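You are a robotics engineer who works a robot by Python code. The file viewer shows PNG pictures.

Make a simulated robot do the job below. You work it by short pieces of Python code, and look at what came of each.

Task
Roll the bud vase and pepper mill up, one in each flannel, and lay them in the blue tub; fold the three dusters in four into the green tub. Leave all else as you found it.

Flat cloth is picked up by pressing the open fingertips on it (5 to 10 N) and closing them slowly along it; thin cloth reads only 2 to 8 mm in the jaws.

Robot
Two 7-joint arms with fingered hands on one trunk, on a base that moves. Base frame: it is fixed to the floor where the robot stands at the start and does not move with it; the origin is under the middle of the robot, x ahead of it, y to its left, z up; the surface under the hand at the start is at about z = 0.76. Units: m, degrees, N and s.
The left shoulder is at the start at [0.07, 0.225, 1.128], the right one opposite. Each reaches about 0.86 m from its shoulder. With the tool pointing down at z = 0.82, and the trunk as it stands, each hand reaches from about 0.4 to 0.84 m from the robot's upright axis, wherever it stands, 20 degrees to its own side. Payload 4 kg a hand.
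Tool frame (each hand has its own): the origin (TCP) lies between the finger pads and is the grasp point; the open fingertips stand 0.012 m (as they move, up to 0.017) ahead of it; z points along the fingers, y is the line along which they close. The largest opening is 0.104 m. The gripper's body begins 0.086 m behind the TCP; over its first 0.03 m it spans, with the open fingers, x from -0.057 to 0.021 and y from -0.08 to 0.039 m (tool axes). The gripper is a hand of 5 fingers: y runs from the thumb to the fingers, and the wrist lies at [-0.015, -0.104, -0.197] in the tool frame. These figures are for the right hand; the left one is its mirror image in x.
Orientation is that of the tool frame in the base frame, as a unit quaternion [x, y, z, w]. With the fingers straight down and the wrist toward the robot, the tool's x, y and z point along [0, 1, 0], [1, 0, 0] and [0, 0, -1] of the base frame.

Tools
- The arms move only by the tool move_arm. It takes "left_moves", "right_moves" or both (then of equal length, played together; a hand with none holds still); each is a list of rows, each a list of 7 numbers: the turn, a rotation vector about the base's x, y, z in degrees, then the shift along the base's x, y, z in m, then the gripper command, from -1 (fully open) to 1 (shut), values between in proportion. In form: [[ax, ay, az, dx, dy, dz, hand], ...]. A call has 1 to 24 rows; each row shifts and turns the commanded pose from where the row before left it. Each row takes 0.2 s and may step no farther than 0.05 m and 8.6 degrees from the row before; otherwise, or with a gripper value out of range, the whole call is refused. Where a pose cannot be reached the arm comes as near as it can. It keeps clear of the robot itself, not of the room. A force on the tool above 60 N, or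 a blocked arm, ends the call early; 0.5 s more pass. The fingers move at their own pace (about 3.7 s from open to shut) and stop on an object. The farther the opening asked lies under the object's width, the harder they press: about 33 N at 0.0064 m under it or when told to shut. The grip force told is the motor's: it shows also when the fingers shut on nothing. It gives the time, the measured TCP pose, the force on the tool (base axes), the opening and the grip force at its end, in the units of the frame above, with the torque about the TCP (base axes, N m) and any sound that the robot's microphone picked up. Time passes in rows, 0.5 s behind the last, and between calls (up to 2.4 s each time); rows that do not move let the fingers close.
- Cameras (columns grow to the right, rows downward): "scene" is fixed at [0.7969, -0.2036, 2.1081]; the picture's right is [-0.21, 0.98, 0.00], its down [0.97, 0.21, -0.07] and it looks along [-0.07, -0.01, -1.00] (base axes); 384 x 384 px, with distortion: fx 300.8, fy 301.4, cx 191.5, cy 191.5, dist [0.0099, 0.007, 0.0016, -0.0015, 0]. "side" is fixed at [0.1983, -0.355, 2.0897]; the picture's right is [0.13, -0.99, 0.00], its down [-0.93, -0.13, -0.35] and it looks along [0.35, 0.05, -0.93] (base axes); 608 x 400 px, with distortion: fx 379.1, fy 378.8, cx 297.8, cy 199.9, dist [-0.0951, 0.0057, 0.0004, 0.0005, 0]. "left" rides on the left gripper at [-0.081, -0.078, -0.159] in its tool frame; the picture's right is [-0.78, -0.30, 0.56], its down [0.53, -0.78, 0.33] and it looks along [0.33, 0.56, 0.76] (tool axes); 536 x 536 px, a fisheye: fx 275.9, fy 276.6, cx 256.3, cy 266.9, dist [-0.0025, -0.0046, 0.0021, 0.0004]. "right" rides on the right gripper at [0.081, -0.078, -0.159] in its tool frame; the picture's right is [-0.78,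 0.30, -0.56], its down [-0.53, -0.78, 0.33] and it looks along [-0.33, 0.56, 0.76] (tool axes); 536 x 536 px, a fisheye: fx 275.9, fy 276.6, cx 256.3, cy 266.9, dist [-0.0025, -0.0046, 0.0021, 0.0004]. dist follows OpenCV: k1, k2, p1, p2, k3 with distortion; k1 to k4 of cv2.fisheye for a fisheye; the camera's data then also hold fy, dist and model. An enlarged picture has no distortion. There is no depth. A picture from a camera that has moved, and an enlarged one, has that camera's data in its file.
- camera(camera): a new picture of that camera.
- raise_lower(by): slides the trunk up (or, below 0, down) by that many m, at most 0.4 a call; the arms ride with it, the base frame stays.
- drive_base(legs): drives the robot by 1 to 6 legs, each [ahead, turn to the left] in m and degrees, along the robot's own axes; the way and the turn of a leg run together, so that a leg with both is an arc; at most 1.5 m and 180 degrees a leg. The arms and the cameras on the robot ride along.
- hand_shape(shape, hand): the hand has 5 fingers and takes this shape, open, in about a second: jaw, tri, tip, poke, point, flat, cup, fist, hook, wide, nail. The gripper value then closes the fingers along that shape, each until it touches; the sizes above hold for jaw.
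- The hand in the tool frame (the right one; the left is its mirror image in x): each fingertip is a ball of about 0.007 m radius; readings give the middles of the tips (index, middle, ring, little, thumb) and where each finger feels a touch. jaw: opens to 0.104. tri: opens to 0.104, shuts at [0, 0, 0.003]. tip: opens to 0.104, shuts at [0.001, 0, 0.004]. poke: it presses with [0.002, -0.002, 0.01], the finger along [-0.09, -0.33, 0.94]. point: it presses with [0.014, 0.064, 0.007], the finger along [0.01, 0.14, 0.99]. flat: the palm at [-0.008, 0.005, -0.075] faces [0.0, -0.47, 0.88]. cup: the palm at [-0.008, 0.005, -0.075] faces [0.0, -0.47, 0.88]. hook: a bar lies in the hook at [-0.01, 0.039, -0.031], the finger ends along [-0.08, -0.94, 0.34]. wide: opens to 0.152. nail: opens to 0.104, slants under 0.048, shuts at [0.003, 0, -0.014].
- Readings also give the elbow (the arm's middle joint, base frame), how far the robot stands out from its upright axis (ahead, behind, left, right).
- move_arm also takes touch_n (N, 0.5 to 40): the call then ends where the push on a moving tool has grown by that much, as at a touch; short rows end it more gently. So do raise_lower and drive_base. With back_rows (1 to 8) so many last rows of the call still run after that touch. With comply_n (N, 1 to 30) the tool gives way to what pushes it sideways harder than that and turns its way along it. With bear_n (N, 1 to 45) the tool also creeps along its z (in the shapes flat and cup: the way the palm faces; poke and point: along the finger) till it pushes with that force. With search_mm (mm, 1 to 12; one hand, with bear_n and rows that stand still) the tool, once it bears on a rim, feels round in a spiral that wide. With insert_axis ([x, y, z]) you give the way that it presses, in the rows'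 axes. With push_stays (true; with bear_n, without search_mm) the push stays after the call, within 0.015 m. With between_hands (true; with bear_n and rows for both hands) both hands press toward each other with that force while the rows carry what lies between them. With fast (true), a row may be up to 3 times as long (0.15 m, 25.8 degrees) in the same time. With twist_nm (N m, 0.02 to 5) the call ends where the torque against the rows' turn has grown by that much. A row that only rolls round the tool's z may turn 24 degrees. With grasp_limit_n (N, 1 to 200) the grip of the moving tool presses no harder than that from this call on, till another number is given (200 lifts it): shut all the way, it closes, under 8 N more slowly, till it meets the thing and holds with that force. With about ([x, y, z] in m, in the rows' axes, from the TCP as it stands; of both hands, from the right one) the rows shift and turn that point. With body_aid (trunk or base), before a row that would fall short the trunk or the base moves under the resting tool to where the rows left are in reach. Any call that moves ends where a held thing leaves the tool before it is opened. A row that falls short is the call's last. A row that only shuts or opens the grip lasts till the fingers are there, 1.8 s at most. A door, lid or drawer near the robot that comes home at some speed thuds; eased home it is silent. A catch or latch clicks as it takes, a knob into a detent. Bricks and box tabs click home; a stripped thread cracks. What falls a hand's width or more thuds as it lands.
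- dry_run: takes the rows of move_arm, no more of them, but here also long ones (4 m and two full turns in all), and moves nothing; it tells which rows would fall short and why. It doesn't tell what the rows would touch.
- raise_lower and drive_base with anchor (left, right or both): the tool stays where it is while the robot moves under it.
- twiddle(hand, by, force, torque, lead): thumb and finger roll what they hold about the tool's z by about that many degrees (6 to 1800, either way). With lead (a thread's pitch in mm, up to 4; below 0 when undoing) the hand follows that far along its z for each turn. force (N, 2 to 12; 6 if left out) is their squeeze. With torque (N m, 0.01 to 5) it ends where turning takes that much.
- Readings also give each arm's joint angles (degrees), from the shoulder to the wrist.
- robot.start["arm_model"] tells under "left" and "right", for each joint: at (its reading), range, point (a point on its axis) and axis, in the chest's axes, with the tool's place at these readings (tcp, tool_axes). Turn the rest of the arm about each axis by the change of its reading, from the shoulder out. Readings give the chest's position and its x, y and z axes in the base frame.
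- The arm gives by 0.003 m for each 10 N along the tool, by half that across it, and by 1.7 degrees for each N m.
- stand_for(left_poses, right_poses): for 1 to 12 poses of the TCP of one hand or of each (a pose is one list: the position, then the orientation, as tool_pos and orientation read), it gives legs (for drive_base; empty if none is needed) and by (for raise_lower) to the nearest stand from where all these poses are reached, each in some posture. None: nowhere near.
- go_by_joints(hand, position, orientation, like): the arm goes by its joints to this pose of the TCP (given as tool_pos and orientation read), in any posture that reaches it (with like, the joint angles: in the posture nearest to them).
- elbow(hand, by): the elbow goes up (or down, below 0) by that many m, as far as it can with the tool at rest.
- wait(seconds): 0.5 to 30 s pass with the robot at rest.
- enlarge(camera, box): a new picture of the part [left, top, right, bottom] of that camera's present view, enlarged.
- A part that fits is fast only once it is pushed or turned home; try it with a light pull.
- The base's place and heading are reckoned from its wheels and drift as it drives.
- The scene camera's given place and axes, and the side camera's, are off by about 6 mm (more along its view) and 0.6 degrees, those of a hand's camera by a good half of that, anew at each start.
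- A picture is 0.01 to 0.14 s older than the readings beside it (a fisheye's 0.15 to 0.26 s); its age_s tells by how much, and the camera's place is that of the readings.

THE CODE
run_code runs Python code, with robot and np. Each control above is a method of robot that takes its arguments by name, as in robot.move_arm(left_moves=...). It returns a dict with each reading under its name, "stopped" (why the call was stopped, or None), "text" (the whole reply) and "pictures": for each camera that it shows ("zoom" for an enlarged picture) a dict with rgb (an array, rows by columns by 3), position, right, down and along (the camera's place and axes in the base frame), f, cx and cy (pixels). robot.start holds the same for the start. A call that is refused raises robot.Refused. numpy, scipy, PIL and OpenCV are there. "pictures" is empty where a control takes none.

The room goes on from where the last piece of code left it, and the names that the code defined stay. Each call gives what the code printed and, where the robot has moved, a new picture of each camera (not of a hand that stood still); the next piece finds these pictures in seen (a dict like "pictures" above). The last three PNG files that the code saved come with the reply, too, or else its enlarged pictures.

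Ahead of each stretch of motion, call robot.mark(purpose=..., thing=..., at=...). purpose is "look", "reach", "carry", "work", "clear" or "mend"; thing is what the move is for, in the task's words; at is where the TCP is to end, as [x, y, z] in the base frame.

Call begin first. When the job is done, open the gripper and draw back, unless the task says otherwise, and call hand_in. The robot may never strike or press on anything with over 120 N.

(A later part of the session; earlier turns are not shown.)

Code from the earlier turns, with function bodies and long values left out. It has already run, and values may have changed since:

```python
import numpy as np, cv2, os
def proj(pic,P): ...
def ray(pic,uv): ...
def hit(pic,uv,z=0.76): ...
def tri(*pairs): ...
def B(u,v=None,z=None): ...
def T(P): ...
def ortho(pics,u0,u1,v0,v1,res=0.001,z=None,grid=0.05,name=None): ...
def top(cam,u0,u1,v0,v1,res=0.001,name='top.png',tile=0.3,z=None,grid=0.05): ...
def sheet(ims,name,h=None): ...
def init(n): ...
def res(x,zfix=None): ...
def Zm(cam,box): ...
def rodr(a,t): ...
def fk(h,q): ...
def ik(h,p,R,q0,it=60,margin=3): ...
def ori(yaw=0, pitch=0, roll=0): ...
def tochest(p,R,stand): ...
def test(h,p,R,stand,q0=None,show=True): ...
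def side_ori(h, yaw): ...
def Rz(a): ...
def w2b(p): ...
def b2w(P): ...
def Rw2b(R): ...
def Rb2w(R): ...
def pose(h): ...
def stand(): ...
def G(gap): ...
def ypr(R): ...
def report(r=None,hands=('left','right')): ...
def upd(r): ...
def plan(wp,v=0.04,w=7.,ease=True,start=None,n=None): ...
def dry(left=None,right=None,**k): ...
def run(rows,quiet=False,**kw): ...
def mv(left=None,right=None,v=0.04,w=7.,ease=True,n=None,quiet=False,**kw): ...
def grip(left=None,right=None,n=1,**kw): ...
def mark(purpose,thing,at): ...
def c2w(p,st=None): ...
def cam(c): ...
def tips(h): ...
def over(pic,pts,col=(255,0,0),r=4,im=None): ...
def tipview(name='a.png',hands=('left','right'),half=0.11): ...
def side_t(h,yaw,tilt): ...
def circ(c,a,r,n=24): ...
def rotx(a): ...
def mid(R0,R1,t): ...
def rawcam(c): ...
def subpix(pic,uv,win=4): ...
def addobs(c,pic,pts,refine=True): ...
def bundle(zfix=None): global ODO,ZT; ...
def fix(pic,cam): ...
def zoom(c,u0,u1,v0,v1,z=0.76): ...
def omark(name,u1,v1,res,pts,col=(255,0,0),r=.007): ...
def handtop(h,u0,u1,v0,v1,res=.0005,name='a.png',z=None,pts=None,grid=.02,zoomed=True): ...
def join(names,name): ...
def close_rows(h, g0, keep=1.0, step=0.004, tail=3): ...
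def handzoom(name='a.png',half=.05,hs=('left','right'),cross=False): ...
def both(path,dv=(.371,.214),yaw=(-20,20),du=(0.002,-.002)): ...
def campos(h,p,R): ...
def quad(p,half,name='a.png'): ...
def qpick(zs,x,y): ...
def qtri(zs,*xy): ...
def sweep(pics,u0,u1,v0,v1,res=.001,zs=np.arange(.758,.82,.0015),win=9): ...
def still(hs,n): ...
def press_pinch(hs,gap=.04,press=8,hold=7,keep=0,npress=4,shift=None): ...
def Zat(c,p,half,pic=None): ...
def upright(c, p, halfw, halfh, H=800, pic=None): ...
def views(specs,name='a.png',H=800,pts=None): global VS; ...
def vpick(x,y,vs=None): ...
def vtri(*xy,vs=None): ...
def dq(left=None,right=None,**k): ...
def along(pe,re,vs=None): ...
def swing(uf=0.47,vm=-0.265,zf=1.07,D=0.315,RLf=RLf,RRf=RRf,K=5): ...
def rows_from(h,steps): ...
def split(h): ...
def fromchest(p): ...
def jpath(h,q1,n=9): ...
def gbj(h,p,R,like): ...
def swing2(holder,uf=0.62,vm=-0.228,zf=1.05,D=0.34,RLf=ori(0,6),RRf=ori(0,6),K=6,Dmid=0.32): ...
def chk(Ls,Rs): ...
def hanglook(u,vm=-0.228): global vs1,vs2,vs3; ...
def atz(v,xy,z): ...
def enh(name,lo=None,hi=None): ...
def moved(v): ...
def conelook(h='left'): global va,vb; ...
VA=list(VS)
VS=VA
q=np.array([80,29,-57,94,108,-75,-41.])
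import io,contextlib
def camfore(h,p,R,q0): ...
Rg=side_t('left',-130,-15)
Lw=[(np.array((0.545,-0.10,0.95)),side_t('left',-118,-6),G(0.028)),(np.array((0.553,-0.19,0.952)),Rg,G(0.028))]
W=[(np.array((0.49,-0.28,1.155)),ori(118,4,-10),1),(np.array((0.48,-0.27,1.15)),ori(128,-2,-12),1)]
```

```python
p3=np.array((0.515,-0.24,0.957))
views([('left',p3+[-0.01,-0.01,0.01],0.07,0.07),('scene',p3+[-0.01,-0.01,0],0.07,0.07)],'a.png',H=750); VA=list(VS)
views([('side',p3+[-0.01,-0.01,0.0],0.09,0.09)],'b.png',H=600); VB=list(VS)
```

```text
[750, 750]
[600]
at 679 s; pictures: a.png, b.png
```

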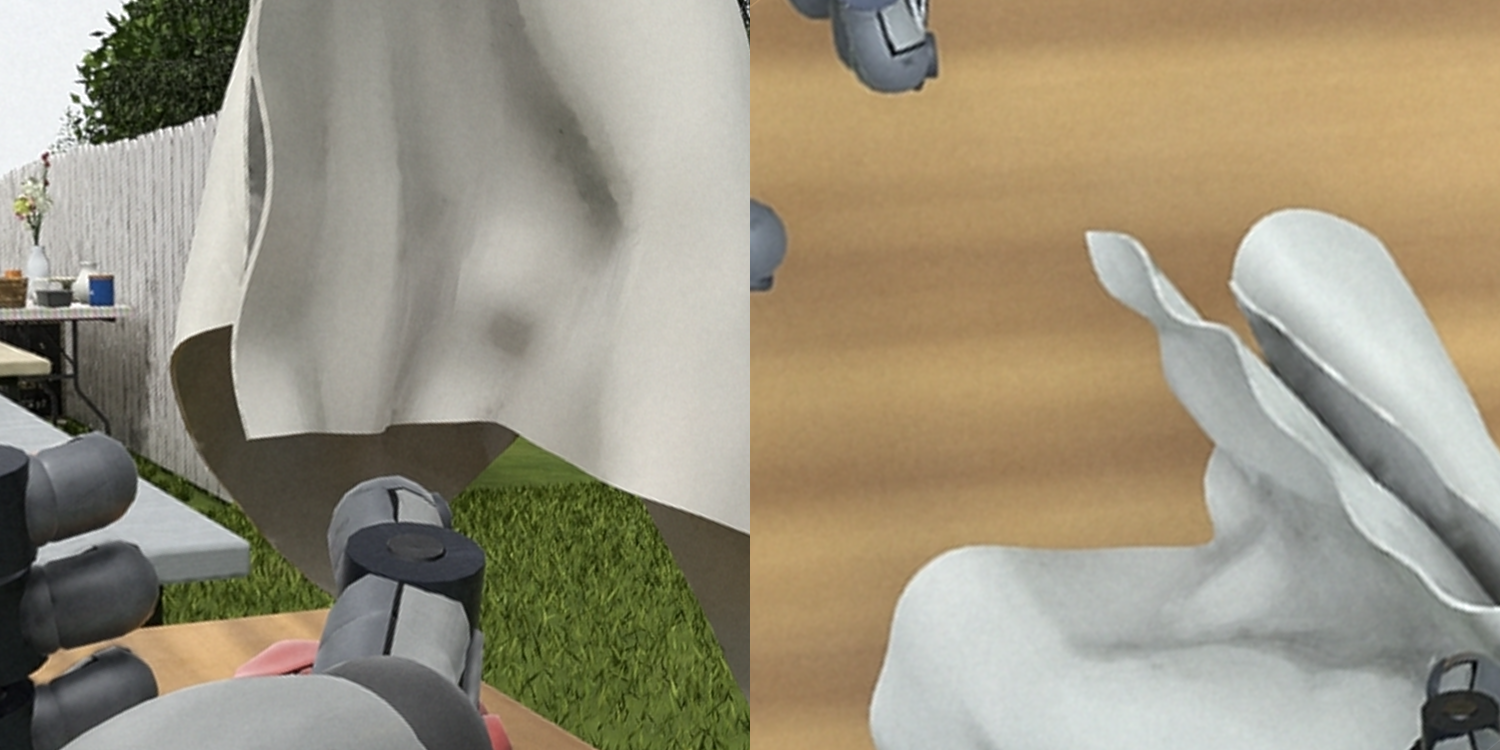

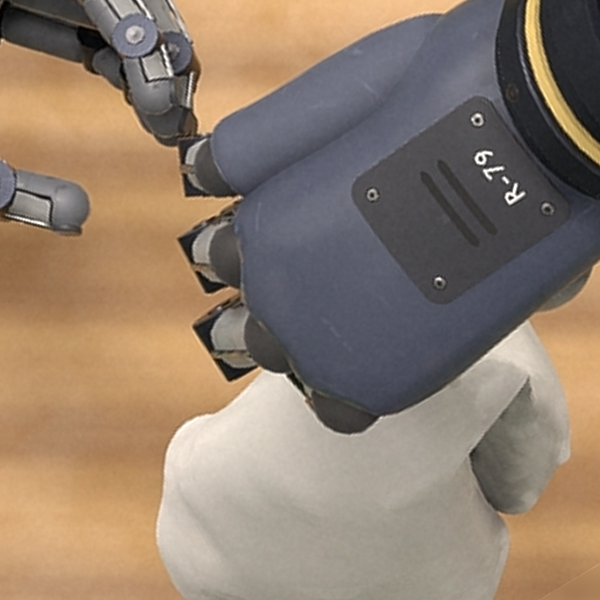

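```python
VS=VA
tip=vtri((247,438),(1087,232),vs=VA)
print('short');along([(300,433),(345,432),(385,432),(495,421)],[(1087,232),(1095,270),(1115,297),(1160,332),(1165,375),(1190,415),(1216,444)])
print('long');along([(238,390),(234,335),(245,280)],[(1087,232),(1135,237),(1150,262),(1165,300),(1185,320),(1225,328),(1245,355)])
print('other flute');along([(174,352),(200,333),(232,325)],[(1231,284),(1240,245),(1270,215),(1310,208),(1350,222)])
views([('left',p3+[-0.01,-0.01,0.01],0.07,0.07),('scene',p3+[-0.01,-0.01,0],0.07,0.07)],'a.png',H=750); VA=list(VS)
```

```text
[ 0.5326 -0.2426  0.9573] [0.0003 0.0003]
short
(300, 433) [ 0.5205 -0.2478  0.957 ] [0. 0.]
(345, 432) [ 0.5077 -0.258   0.9554] [0.0001 0.0001]
(385, 432) [ 0.4977 -0.2624  0.9544] [0. 0.]
(495, 421) [ 0.4816 -0.2653  0.9547] [0.0086 0.0086]
long
(238, 390) [ 0.5314 -0.2506  0.965 ] [0. 0.]
(234, 335) [ 0.5329 -0.2478  0.9751] [0.0001 0.0001]
(245, 280) [ 0.5311 -0.2468  0.9849] [0.0001 0.0001]
other flute
(174, 352) [ 0.5369 -0.2746  0.9705] [0. 0.]
(200, 333) [ 0.5335 -0.2678  0.9744] [0. 0.]
(232, 325) [ 0.5282 -0.2651  0.976 ] [0.0001 0.0001]
[750, 750]
at 679 s; pictures: a.png
```

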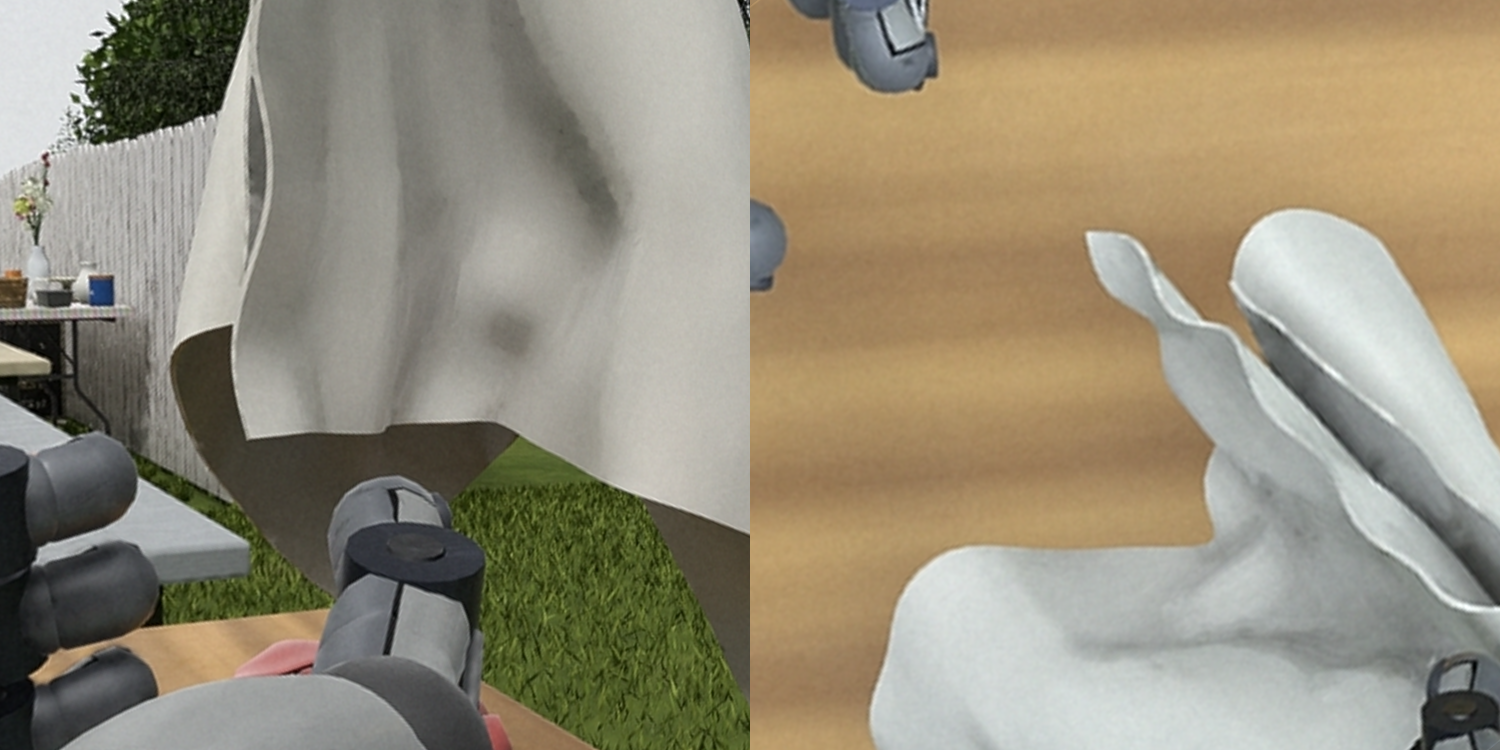

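```python
Rg=side_t('left',-133,-12)
g=np.array((0.516,-0.256,0.972))-0.004*Rg[:,1]
Lw=[(g-0.035*Rg[:,2],Rg,G(0.024)),(g,Rg,G(0.024))]
if dq(Lw,None):
    mark('mend','white duster',g)
    r=mv(left=Lw,v=0.012,w=3)
```

```text
2 rows: every row is in reach
left p [ 0.5131 -0.2527  0.972 ] ypr [ -43.     0.3 -102.1] F [-4.5  2.2  2.6] gap 0.0257 gf 0.1 q [ 38.  20. -40.  54. 140. -82.  -6.] elb [0.27 0.02 0.99]
  > left joints allow a turn about the tool's z of: [40.0, -100.0]
at 682 s; pictures: scene, left, side
```

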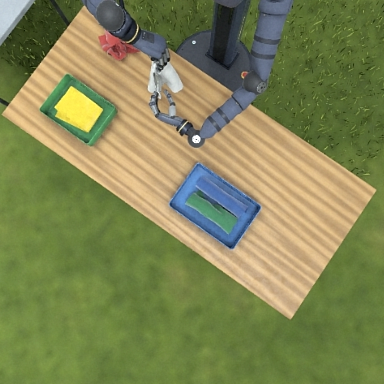

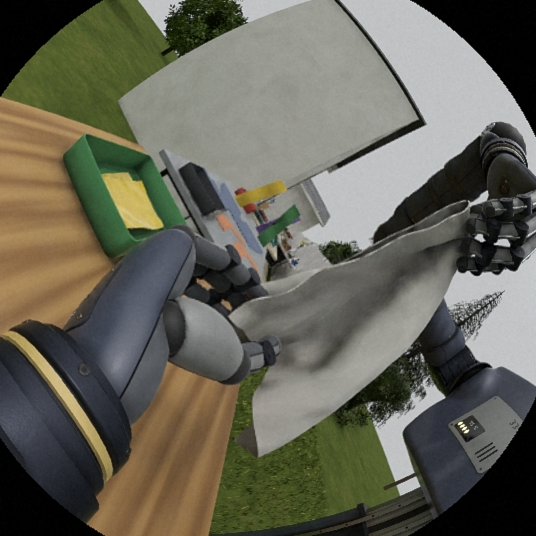

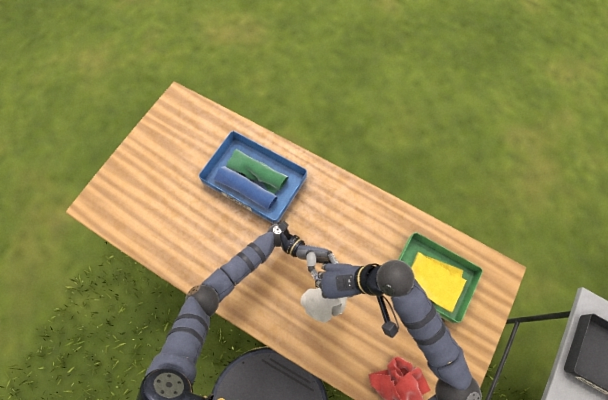

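```python
views([('left',g,0.05,0.05),('scene',g,0.06,0.06)],'a.png',H=750); VA=list(VS)
```

```text
[750, 750]
at 683 s; pictures: a.png
```

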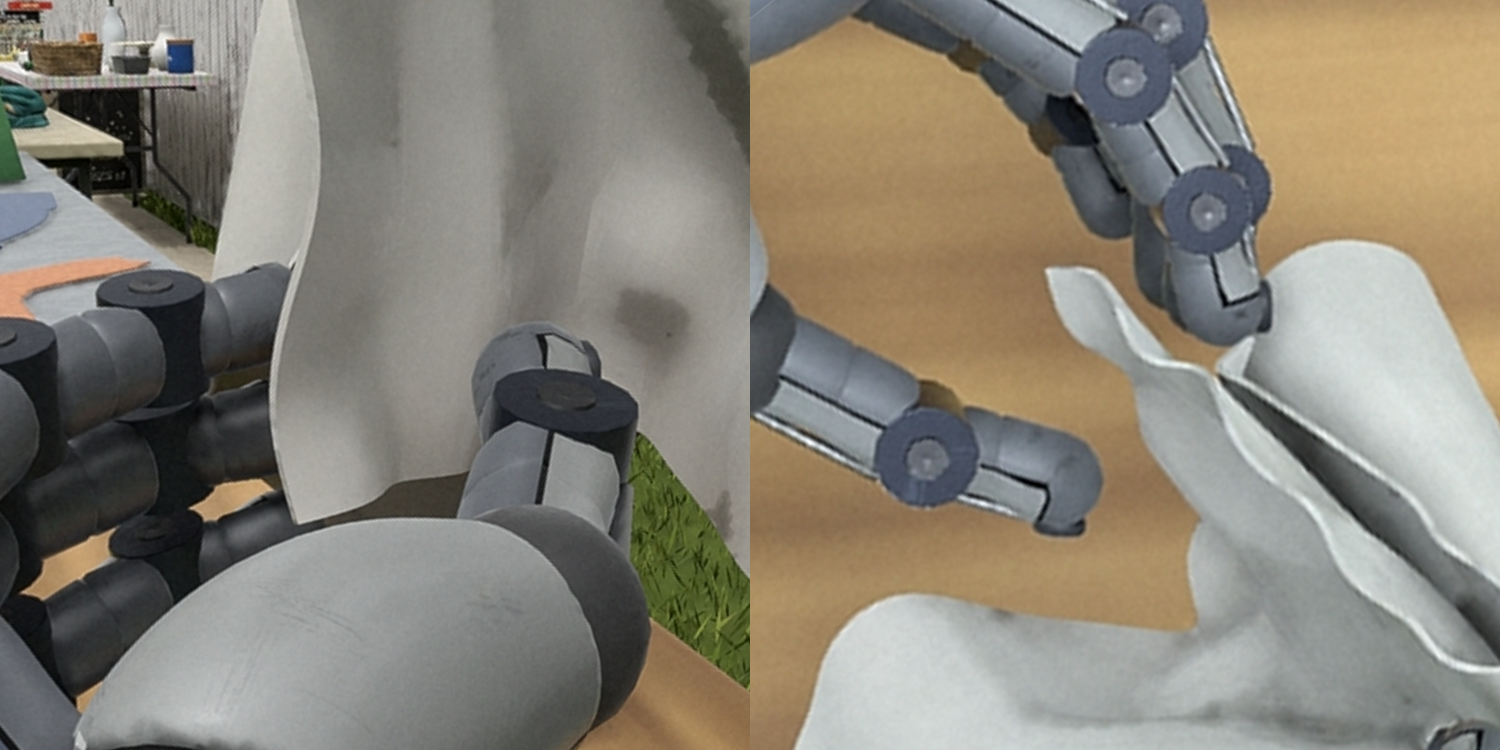

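```python
r=run({'left':close_rows('left',0.024,keep=0,step=.004)},grasp_limit_n=12)
views([('left',g,0.05,0.05),('scene',g,0.06,0.06)],'a.png',H=750); VA=list(VS)
```

```text
left p [ 0.5131 -0.2529  0.9721] ypr [ -43.     0.3 -102.1] F [-4.6  2.3  2.6] gap 0.0000 gf 12.0 q [ 38.  20. -40.  54. 140. -82.  -6.] elb [0.27 0.02 0.99]
  > left joints allow a turn about the tool's z of: [40.0, -100.0]
[750, 750]
at 687 s; pictures: scene, left, side, a.png
```

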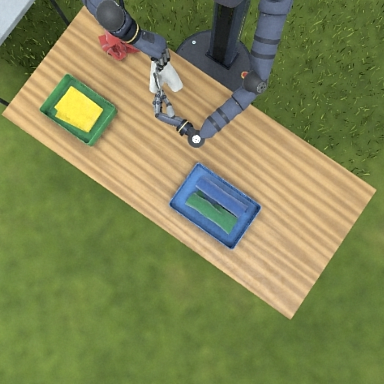

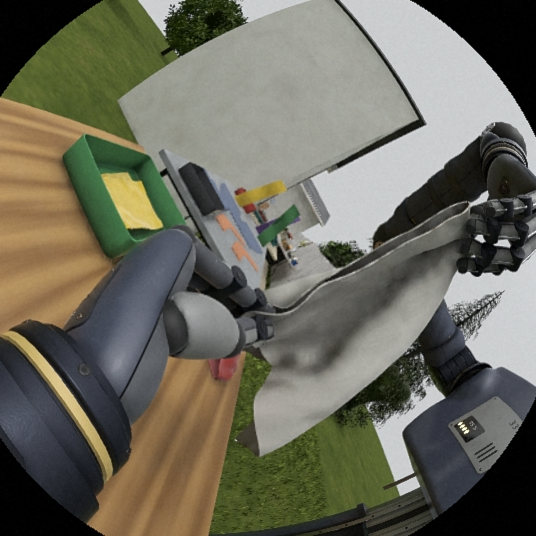

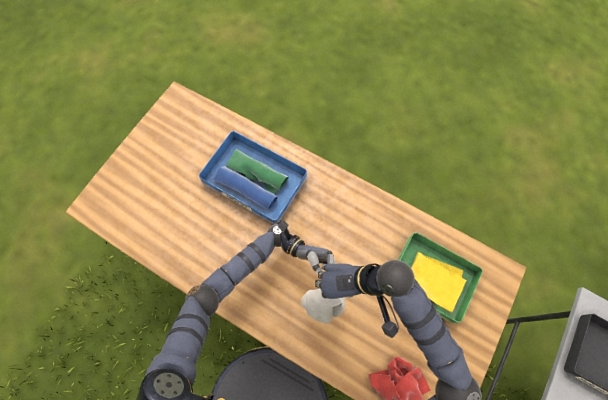

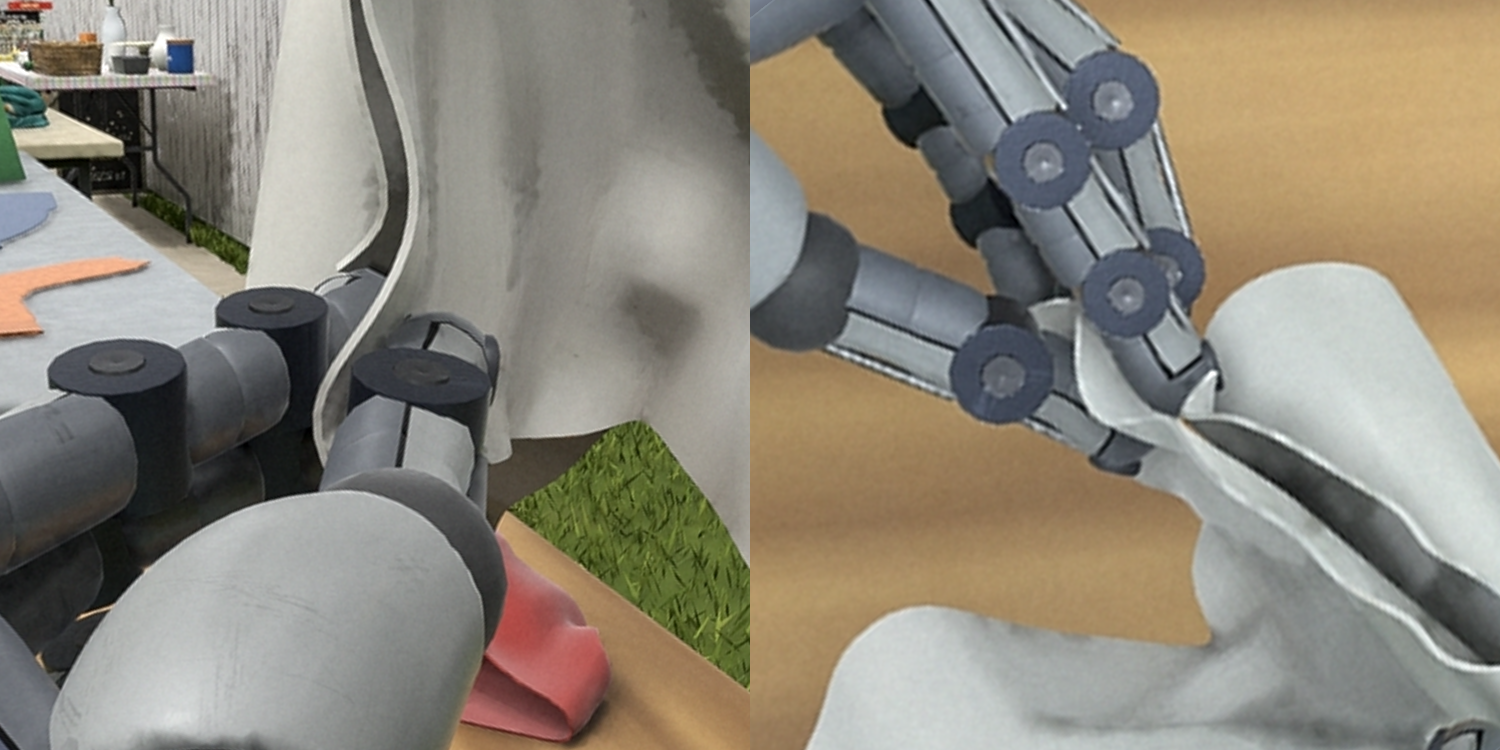

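```python
pL,RL=pose('left'); pR,RR=pose('right')
RLf=ori(-90,30,0)
Lp=[(0.53,-0.19,1.01),(0.55,-0.155,1.09),(0.57,-0.16,1.17),(0.585,-0.19,1.24)]
Rp=[(0.49,-0.29,1.14),(0.505,-0.315,1.14),(0.52,-0.32,1.14),(0.535,-0.315,1.14)]
Ro=[(112,0,-10),(92,3,-6),(72,6,0),(55,8,8)]
Ls=[(np.array(p),mid(RL,RLf,t),1) for t,p in zip([.2,.45,.7,.95],Lp)]
Rs=[(np.array(p),ori(*o),1) for o,p in zip(Ro,Rp)]
for (a,Ra,_),(b,Rb,_) in zip([(pL,RL,1)]+Ls,[(pR,RR,1)]+Rs):
    print(np.linalg.norm(a-b).round(3),campos('left',a,Ra).round(2),campos('right',b,Rb).round(2))
Rw=side_t('right',85,10)
Rs2=[(np.array((0.535,-0.34,1.13)),ori(45,6,15),G(0.035)),(np.array((0.53,-0.40,1.06)),mid(ori(45,6,15),Rw,0.4),G(0.035)),(np.array((0.525,-0.42,0.98)),mid(ori(45,6,15),Rw,0.75),G(0.035)),(np.array((0.525,-0.41,0.93)),Rw,G(0.032))]
Ls2=[(np.array((0.59,-0.195,1.245)),RLf,1)]*4
print(dq(Ls,Rs), dq(None,Rs+Rs2))
q=np.array([85,19,-61,90,108,-88,-57.])
for p,R,_ in Rs+Rs2: q=test('right',p,R,stand(),q)[0]
q=np.array([38,20,-40,54,140,-82,-6.])
for p,R,_ in Ls: q=test('left',p,R,stand(),q)[0]
```

```text
0.182 [ 0.57 -0.07  1.02] [ 0.44 -0.4   1.29]
0.169 [ 0.57 -0.02  1.09] [ 0.42 -0.4   1.28]
0.174 [0.56 0.01 1.19] [ 0.41 -0.4   1.29]
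0.17 [ 0.54 -0.    1.28] [ 0.41 -0.38  1.29]
0.168 [ 0.51 -0.04  1.34] [ 0.43 -0.36  1.3 ]
16 rows: every row is in reach
26 rows: every row is in reach
True True
right [ 0.49 -0.29  1.14] err 0.000 mar 37 [ 87.  27. -67.  95. 107. -78. -44.] elbow [ 0.37 -0.36  1.22] wrist [ 0.5  -0.1   1.34]
right [ 0.505 -0.315  1.14 ] err 0.000 mar 42 [ 86.  33. -67. 100. 102. -73. -26.] elbow [ 0.36 -0.39  1.22] wrist [ 0.49 -0.14  1.33]
right [ 0.52 -0.32  1.14] err 0.000 mar 41 [ 86.  36. -67. 103.  94. -68.  -4.] elbow [ 0.35 -0.41  1.22] wrist [ 0.48 -0.15  1.33]
right [ 0.535 -0.315  1.14 ] err 0.000 mar 41 [ 85.  37. -67. 103.  88. -64.  15.] elbow [ 0.34 -0.41  1.21] wrist [ 0.48 -0.15  1.32]
right [ 0.535 -0.34   1.13 ] err 0.000 mar 39 [ 82.  41. -66. 105.  87. -64.  24.] elbow [ 0.33 -0.43  1.2 ] wrist [ 0.48 -0.18  1.3 ]
right [ 0.53 -0.4   1.06] err 0.000 mar 33 [ 54.  58. -55. 111.  92. -40.  28.] elbow [ 0.23 -0.5   1.13] wrist [ 0.46 -0.29  1.18]
right [ 0.525 -0.42   0.98 ] err 0.000 mar 35 [ 19.  54. -34. 109. 100. -24.  21.] elbow [ 0.15 -0.48  1.04] wrist [ 0.42 -0.32  1.04]
right [ 0.525 -0.41   0.93 ] err 0.000 mar 41 [  1.  33. -16. 103.  98. -27.  17.] elbow [ 0.09 -0.4   0.95] wrist [ 0.39 -0.3   0.95]
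left [ 0.53 -0.19  1.01] err 0.000 mar 18 [ 42.  19. -22.  52. 122. -97. -12.] elbow [0.3  0.33 1.01] wrist [0.61 0.31 0.99]
left [ 0.55  -0.155  1.09 ] err 0.000 mar 17 [ 54.  25. -26.  56. 122. -98. -23.] elbow [0.33 0.36 1.07] wrist [0.63 0.34 1.12]
left [ 0.57 -0.16  1.17] err 0.000 mar 20 [ 67.  28. -31.  60. 121. -95. -34.] elbow [0.35 0.37 1.13] wrist [0.63 0.33 1.25]
left [ 0.585 -0.19   1.24 ] err 0.000 mar 25 [ 78.  27. -36.  66. 117. -90. -45.] elbow [0.36 0.37 1.18] wrist [0.61 0.29 1.35]
at 687 s; pictures: scene, side
```

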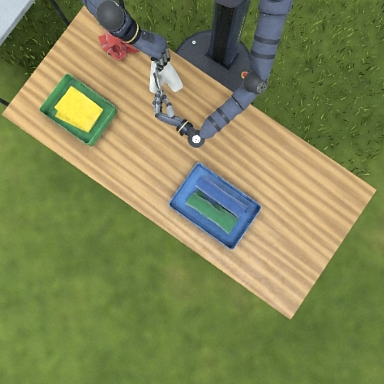

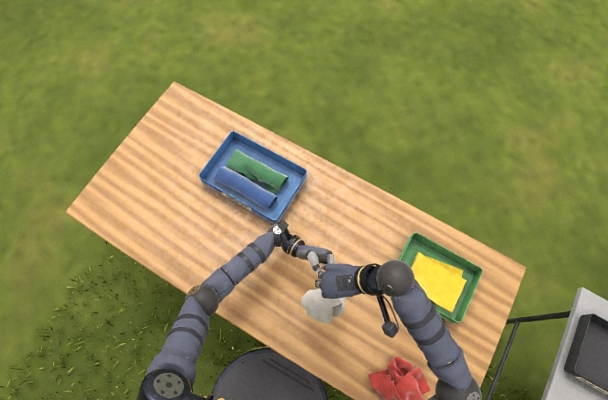

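```python
Lp=[(0.525,-0.19,1.01),(0.54,-0.15,1.09),(0.56,-0.15,1.17),(0.575,-0.175,1.235)]
Rp=[(0.49,-0.29,1.14),(0.50,-0.315,1.135),(0.515,-0.31,1.13),(0.53,-0.30,1.125)]
RLf=ori(-88,33,0)
Ls=[(np.array(p),mid(RL,RLf,t),1) for t,p in zip([.25,.5,.75,.97],Lp)]
Rs=[(np.array(p),ori(*o),1) for o,p in zip(Ro,Rp)]
q=np.array([38,20,-40,54,140,-82,-6.]); ok=True
for (p,R,_),(p2,_,_) in zip(Ls,Rs):
    d,q,e=camfore('left',p,R,q); print(d,q,np.linalg.norm(p-p2).round(3)); ok&=d>0.06
if ok and dq(Ls,Rs):
    mark('mend','white duster',Ls[-1][0])
    r=mv(left=Ls,right=Rs,v=0.025,w=6)
    pR,RR=pose('right'); pL2,RL2=pose('left')
    r=mv(right=[(pR+[0,0.004,-0.006],RR,G(0.02)),(pR+[0,0.004,-0.008],RR,G(0.036))],n=6,quiet=True)
    Rs2=[(np.array((0.52,-0.35,1.135)),ori(45,6,15),G(0.036)),(np.array((0.52,-0.41,1.06)),mid(ori(45,6,15),Rw,0.4),G(0.035)),(np.array((0.52,-0.425,0.98)),mid(ori(45,6,15),Rw,0.75),G(0.033)),(np.array((0.52,-0.41,0.93)),Rw,G(0.032))]
    Ls2=[(pL2+(np.array((0.58,-0.195,1.245))-pL2)*t,RLf,1) for t in (0.1,0.5,0.9,1)]
    r=mv(left=Ls2,right=Rs2,v=0.035,w=7)
```

```text
0.1 [ 41.  20. -22.  56. 121. -95. -15.] 0.168
0.093 [ 51.  28. -24.  63. 122. -95. -25.] 0.176
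0.085 [ 63.  31. -28.  68. 120. -93. -36.] 0.171
0.078 [ 73.  31. -32.  72. 116. -88. -45.] 0.172
16 rows: every row is in reach
left p [ 0.5745 -0.1765  1.2335] ypr [-86.2  33.3  -3.1] F [-2.6 -4.2 -5.5] gap 0.0000 gf 11.8 q [ 73.  31. -32.  73. 116. -87. -45.] elb [0.34 0.09 1.16]
right p [ 0.53   -0.2982  1.1272] ypr [55.1  8.5  7.9] F [-0.6  3.7  4.3] gap 0.0000 gf 25.0 q [ 80.  34. -64. 104.  82. -66.  17.] elb [ 0.37 -0.69  1.19]
  > left joints allow a turn about the tool's z of: [50.0, -210.0]
  > right joints allow a turn about the tool's z of: [190.0, -160.0]
left p [ 0.5803 -0.1953  1.245 ] ypr [-87.8  33.   -0.3] F [-3.8  1.1 -0.1] gap 0.0000 gf 12.0 q [ 74.  29. -33.  72. 115. -86. -45.] elb [0.35 0.08 1.17]
right p [ 0.5199 -0.4109  0.9298] ypr [-4.8 -0.3 79.8] F [-5. -0.  0.] gap 0.0323 gf 0.1 q [  8.  47. -34. 104. 124. -12.   2.] elb [ 0.14 -0.76  1.  ]
  > left joints allow a turn about the tool's z of: [50.0, -210.0]
  > right joints allow a turn about the tool's z of: [10.0, -170.0]
at 696 s; pictures: scene, right, left, side
```

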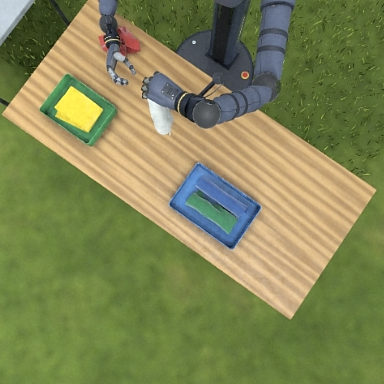

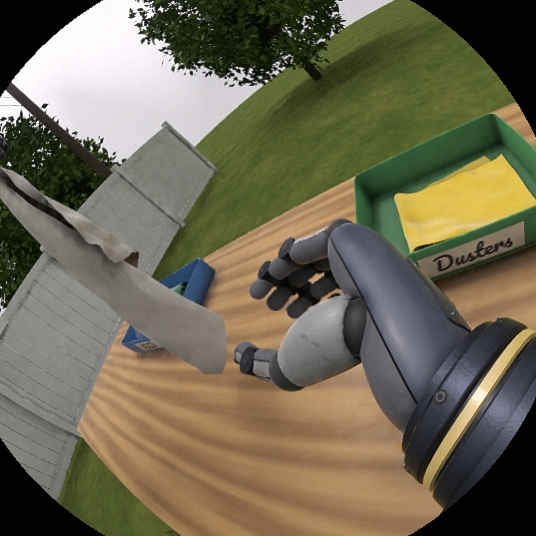

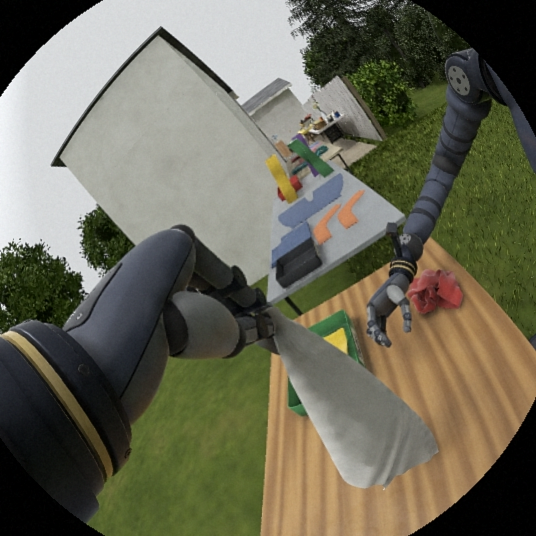

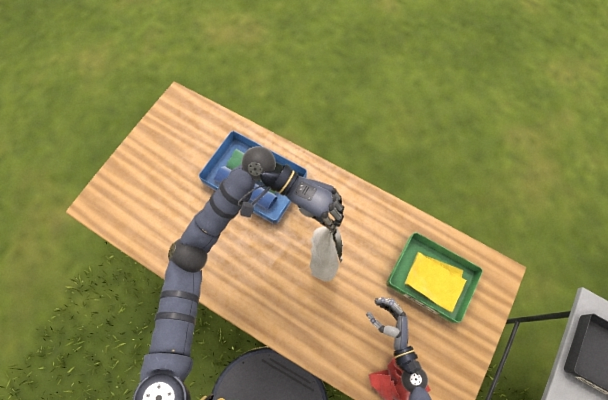

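```python
c=pose('left')[0]+[0,0,-0.25]
views([('right',c,0.16,0.24),('left',c,0.16,0.16),],'a.png',H=900); VS1=list(VS)
views([('side',c,0.16,0.16),('scene',c,0.16,0.16)],'b.png',H=750); VS2=list(VS)
```

```text
[600, 899]
[750, 750]
at 699 s; pictures: a.png, b.png
```

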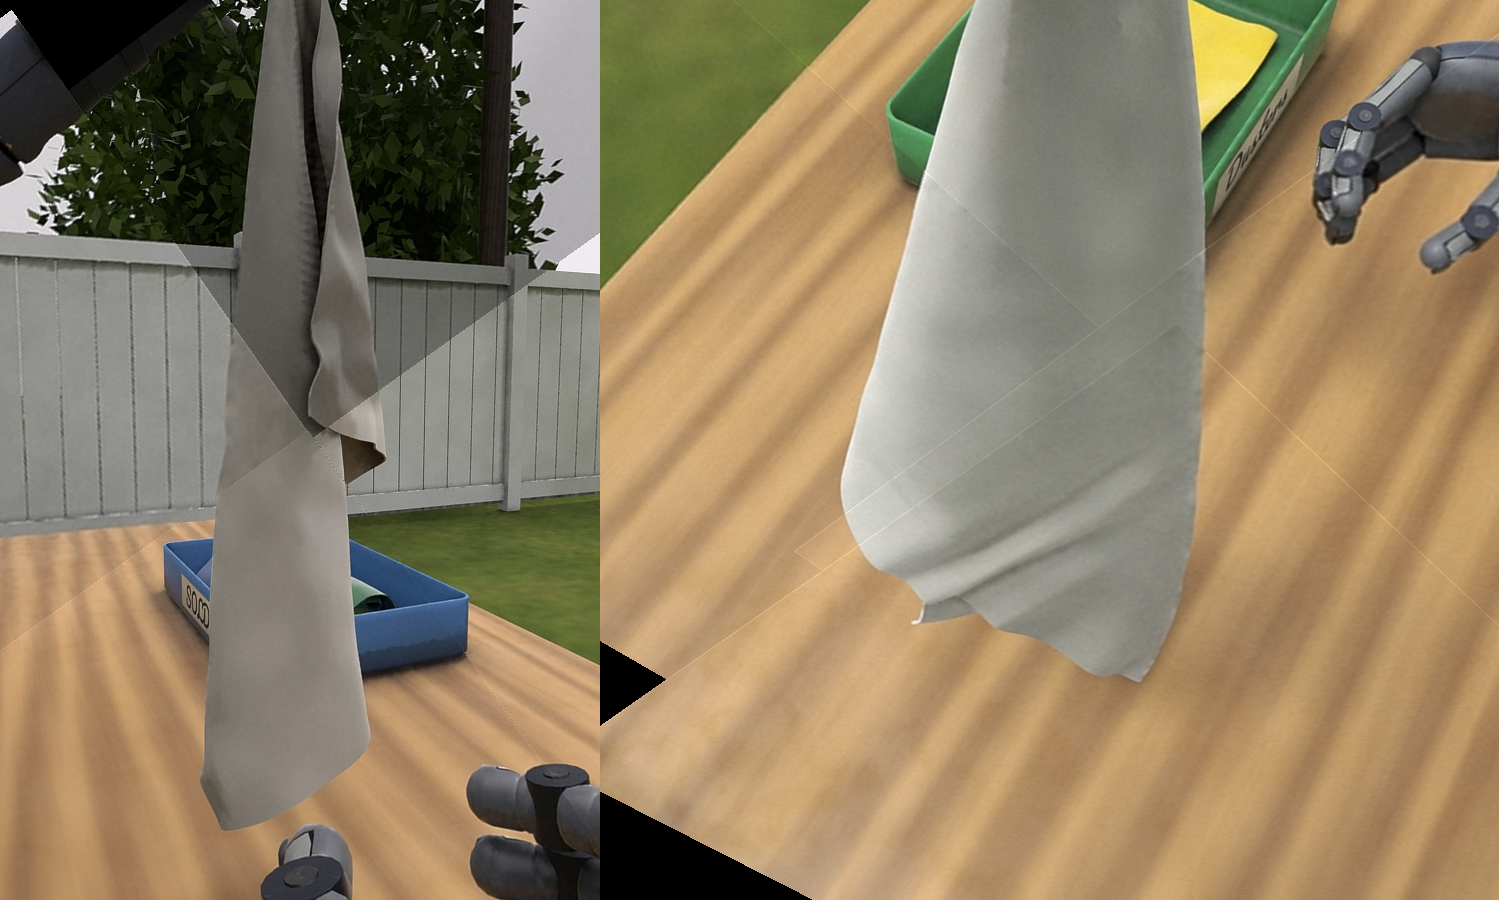

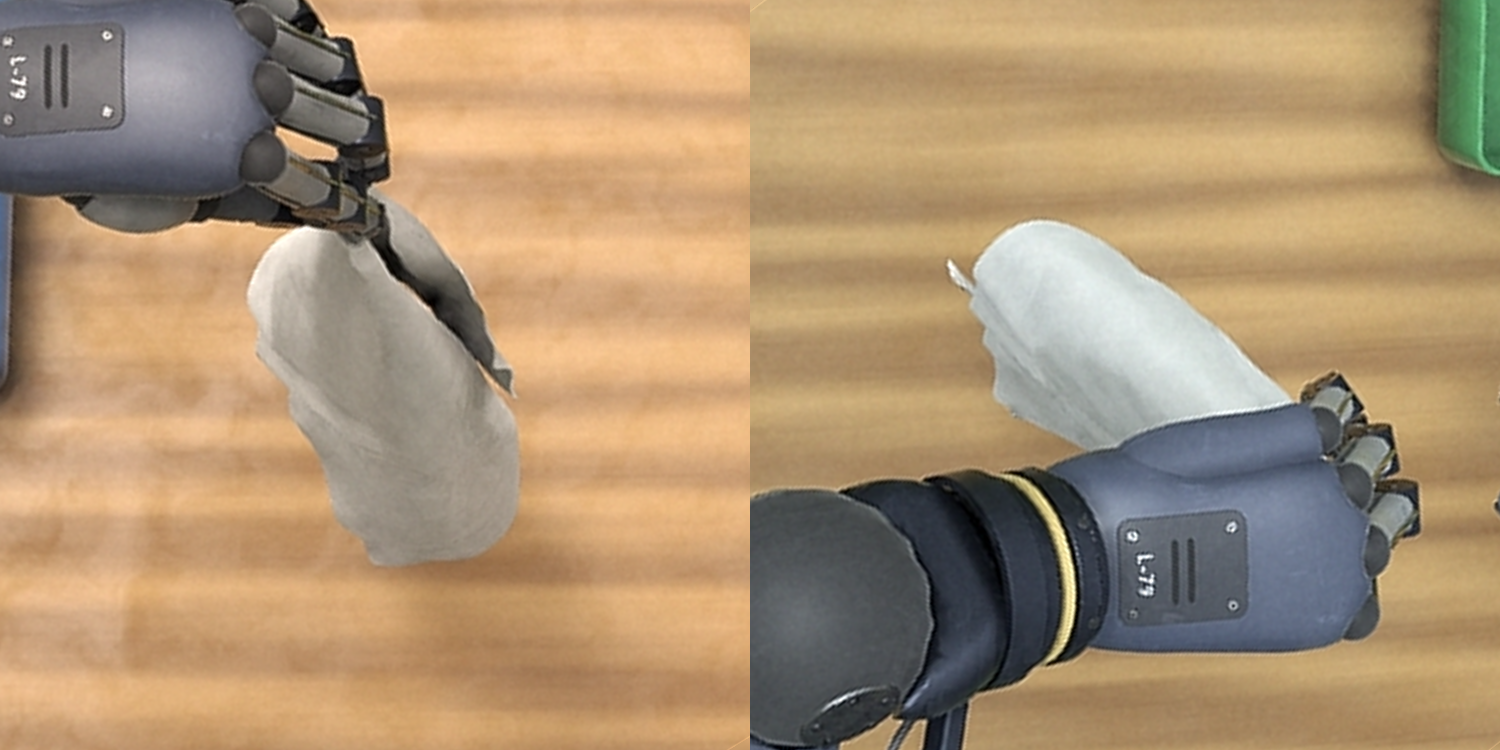

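```python
c=np.array((0.575,-0.21,0.86))
views([('right',c,0.08,0.08),('left',c,0.08,0.08)],'a.png',H=750); VA=list(VS); enh('a.png')
views([('side',c,0.08,0.08),('scene',c,0.08,0.08)],'b.png',H=750); VB=list(VS)
print(vtri((220,830),(600+375,562),vs=[VS1[0],VS2[0]]))
print(vtri((1142-600,680),(900+375,562),vs=[VS1[1],VS2[0]]))
print('C2',vtri((913-600,623),(900+948-750,260),vs=[VS1[1],VS2[1]]))
print('C4',vtri((309,416),(600+515,398),vs=[VS1[0],VS2[0]]))
```

```text
[750, 750]
[750, 750]
[ 0.5356 -0.1847  0.7827] [0.0011 0.0011]
[ 0.5356 -0.1847  0.7827]
[ 0.5253 -0.1867  0.8264] [0.002 0.002]
[ 0.5253 -0.1867  0.8264]
[ 0.6159 -0.1412  0.8893] [0.0007 0.0007]
C2 [ 0.6159 -0.1412  0.8893]
[ 0.562  -0.2541  1.0175] [0.0024 0.0024]
C4 [ 0.562  -0.2541  1.0175]
at 699 s; pictures: a.png, b.png
```

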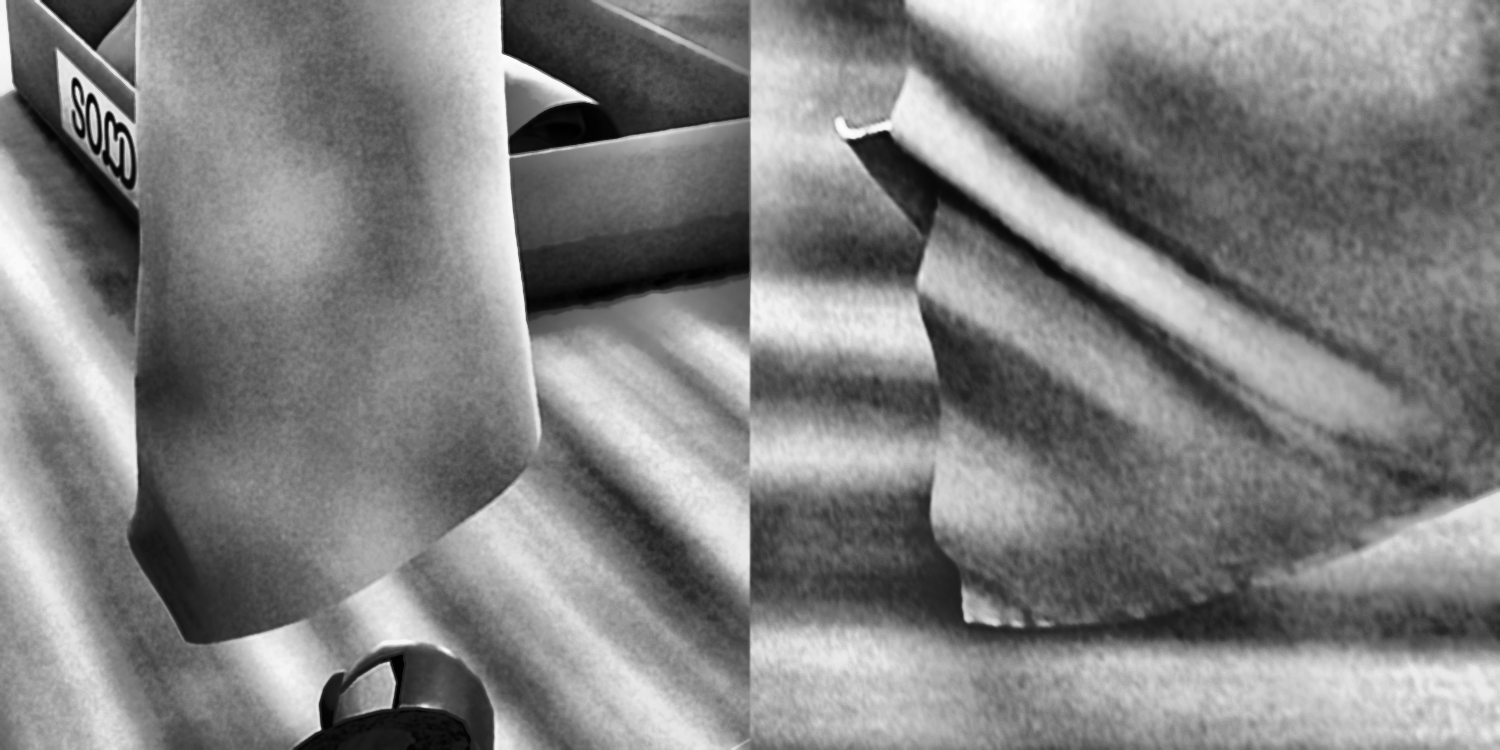

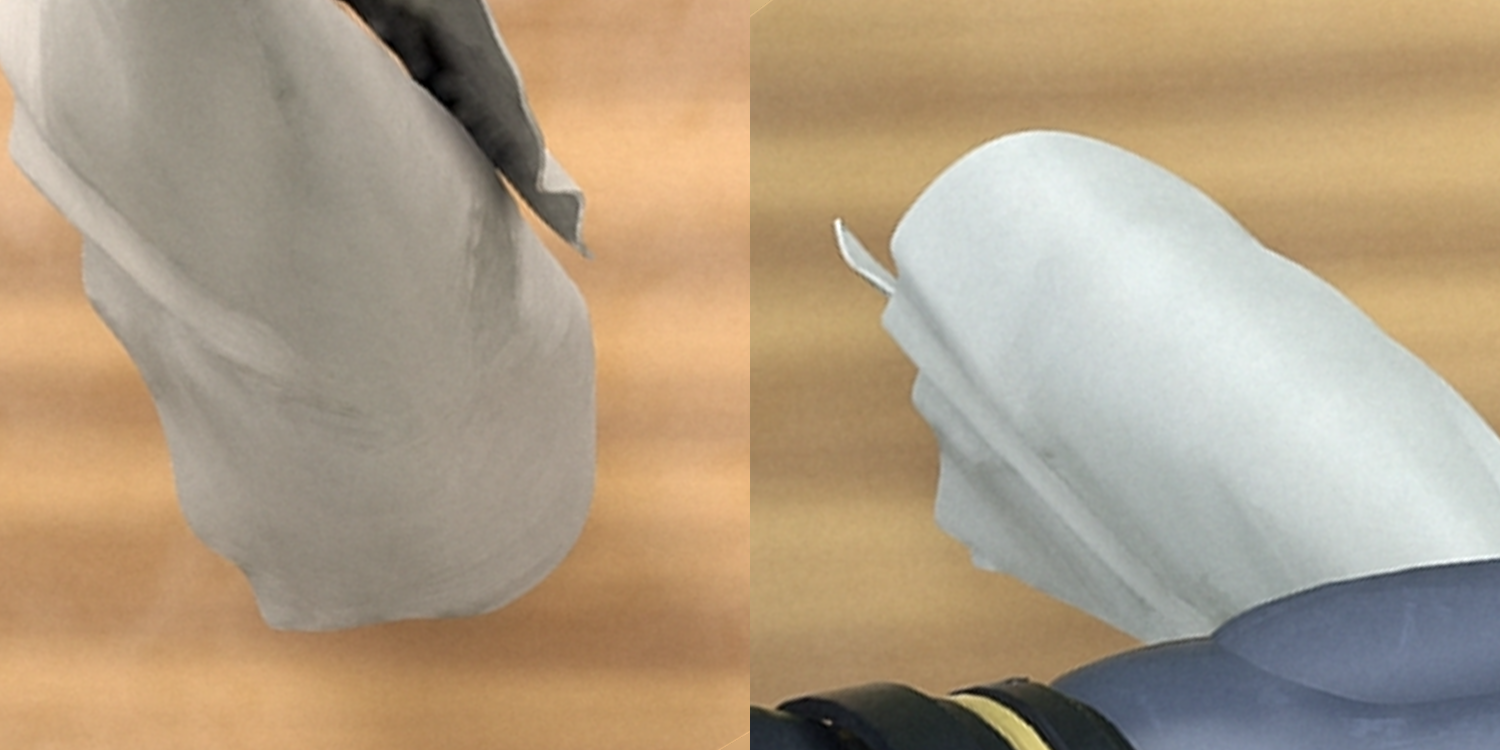

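```python
qL=np.array([74,29,-33,72,115,-86,-45.]); qR=np.array([8,47,-34,104,124,-12,2.])
for pos in [(0.50,-0.25,1.27),(0.45,-0.30,1.27)]:
  for yaw in (-140,-160,-175):
    for pt,ro in [(20,25),(10,45),(0,60),(-10,35),(25,50)]:
        print(pos,yaw,pt,ro,camfore('left',pos,ori(yaw,pt,ro),qL))
for pos in [(0.56,-0.27,0.93),(0.51,-0.32,0.93)]:
  for az in (120,135,150):
    print(pos,az,camfore('right',pos,side_t('right',az,-5),qR))
```

```text
(0.5, -0.25, 1.27) -140 20 25 (0.027, array([  85.,   23.,  -45.,   73.,  130., -100.,  -77.]), 0.0)
(0.5, -0.25, 1.27) -140 10 45 (0.049, array([ 77.,  30., -37.,  91., 121., -87., -85.]), 0.0)
(0.5, -0.25, 1.27) -140 0 60 (0.06, array([ 70.,  33., -31., 102., 113., -80., -95.]), 0.0)
(0.5, -0.25, 1.27) -140 -10 35 (0.041, array([ 97.,  31., -58.,  90., 120., -90., -87.]), 0.0)
(0.5, -0.25, 1.27) -140 25 50 (0.051, array([ 65.,  25., -24.,  92., 120., -85., -81.]), 0.0)
(0.5, -0.25, 1.27) -160 20 25 (0.019, array([  96.,   17.,  -61.,   54.,  145., -112.,  -97.]), 0.02)
(0.5, -0.25, 1.27) -160 10 45 (0.034, array([  83.,   24.,  -42.,   74.,  132., -102., -102.]), 0.0)
(0.5, -0.25, 1.27) -160 0 60 (0.055, array([  74.,   27.,  -33.,   86.,  126.,  -95., -112.]), 0.0)
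(0.5, -0.25, 1.27) -160 -10 35 (0.042, array([  98.,   27.,  -60.,   79.,  129., -100., -107.]), 0.0)
(0.5, -0.25, 1.27) -160 25 50 (0.024, array([  73.,   19.,  -30.,   72.,  133., -102.,  -95.]), 0.0)
(0.5, -0.25, 1.27) -175 20 25 (0.056, array([ 105.,    7.,  -80.,   32.,  157., -112., -116.]), 0.175)
(0.5, -0.25, 1.27) -175 10 45 (0.05, array([  91.,   20.,  -54.,   60.,  143., -112., -117.]), 0.011)
(0.5, -0.25, 1.27) -175 0 60 (0.063, array([  80.,   22.,  -39.,   72.,  134., -107., -124.]), 0.0)
(0.5, -0.25, 1.27) -175 -10 35 (0.058, array([ 101.,   23.,  -64.,   70.,  134., -109., -123.]), 0.0)
(0.5, -0.25, 1.27) -175 25 50 (0.033, array([  83.,   16.,  -44.,   56.,  145., -112., -107.]), 0.017)
(0.45, -0.3, 1.27) -140 20 25 (0.048, array([ 82.,  21., -42.,  86., 127., -92., -67.]), 0.0)
(0.45, -0.3, 1.27) -140 10 45 (0.059, array([ 76.,  27., -37., 102., 117., -81., -75.]), 0.0)
(0.45, -0.3, 1.27) -140 0 60 (0.069, array([ 71.,  30., -34., 113., 108., -74., -83.]), 0.0)
(0.45, -0.3, 1.27) -140 -10 35 (0.054, array([ 97.,  28., -57.,  99., 117., -85., -75.]), 0.0)
(0.45, -0.3, 1.27) -140 25 50 (0.067, array([ 63.,  23., -26., 104., 116., -78., -72.]), 0.0)
(0.45, -0.3, 1.27) -160 20 25 (0.013, array([  88.,   14.,  -49.,   70.,  138., -107.,  -84.]), 0.0)
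(0.45, -0.3, 1.27) -160 10 45 (0.036, array([ 79.,  21., -40.,  87., 129., -94., -93.]), 0.0)
(0.45, -0.3, 1.27) -160 0 60 (0.056, array([  72.,   24.,  -33.,   98.,  122.,  -88., -103.]), 0.0)
(0.45, -0.3, 1.27) -160 -10 35 (0.037, array([ 96.,  24., -57.,  90., 127., -94., -96.]), 0.0)
(0.45, -0.3, 1.27) -160 25 50 (0.036, array([ 69.,  17., -29.,  87., 129., -93., -87.]), 0.0)
(0.45, -0.3, 1.27) -175 20 25 (0.024, array([  98.,   10.,  -67.,   58.,  152., -112., -101.]), 0.035)
(0.45, -0.3, 1.27) -175 10 45 (0.034, array([  84.,   16.,  -45.,   75.,  137., -106., -105.]), 0.0)
(0.45, -0.3, 1.27) -175 0 60 (0.056, array([  76.,   19.,  -36.,   86.,  131.,  -99., -115.]), 0.0)
(0.45, -0.3, 1.27) -175 -10 35 (0.045, array([  98.,   20.,  -60.,   82.,  133., -102., -111.]), 0.0)
(0.45, -0.3, 1.27) -175 25 50 (0.023, array([  74.,   12.,  -34.,   73.,  138., -105.,  -96.]), 0.0)
(0.56, -0.27, 0.93) 120 (0.106, array([ 30.,   6., -18.,  55., 110., -71.,  -6.]), 0.0)
(0.56, -0.27, 0.93) 135 (0.1, array([ 48.,   1., -20.,  23., 110., -90., -17.]), 0.0)
(0.56, -0.27, 0.93) 150 (0.098, array([ 52.,   2., -35.,  22., 120., -98., -16.]), 0.051)
(0.51, -0.32, 0.93) 120 (0.106, array([ 20.,  13., -15.,  71., 112., -72.,  -1.]), 0.0)
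(0.51, -0.32, 0.93) 135 (0.106, array([ 32.,  12., -22.,  53., 116., -87.,  -6.]), 0.0)
(0.51, -0.32, 0.93) 150 (0.094, array([  49.,    5.,  -29.,   22.,  115., -105.,  -18.]), 0.0)
at 699 s; pictures: none, as the robot has not moved
```

```python
Lw=[(np.array((0.55,-0.215,1.255)),ori(-103,22,22),1),(np.array((0.51,-0.245,1.265)),ori(-125,10,45),1),(np.array((0.47,-0.27,1.27)),ori(-158,0,64),1)]
Rw=[(np.array((0.525,-0.42,0.93)),side_t('right',95,6),G(0.032)),(np.array((0.535,-0.425,0.93)),side_t('right',108,2),G(0.032)),(np.array((0.545,-0.415,0.93)),side_t('right',120,-3),G(0.032))]
q=qL; ok=True
for p,R,_ in Lw:
    d,q,e=camfore('left',p,R,q); print(d,q,e); ok&=d>0.058
if ok and dq(Lw,Rw):
    mark('mend','white duster',Lw[-1][0])
    r=mv(left=Lw,right=Rw,w=5)
```

```text
0.078 [ 78.  34. -39.  88. 111. -80. -53.] 0.0
0.067 [ 76.  35. -37. 100. 111. -77. -73.] 0.0
0.057 [  69.   26.  -29.   97.  123.  -89. -107.] 0.0
at 699 s; pictures: none, as the robot has not moved
```

```python
c=pose('left')[0]+[0.02,0,-0.32]
views([('right',c,0.14,0.18),('left',c,0.14,0.14),],'a.png',H=850); VS1=list(VS)
views([('side',c,0.14,0.14),('scene',c,0.14,0.14)],'b.png',H=750); VS2=list(VS)
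```

```text
[661, 850]
[750, 750]
at 699 s; pictures: a.png, b.png
```

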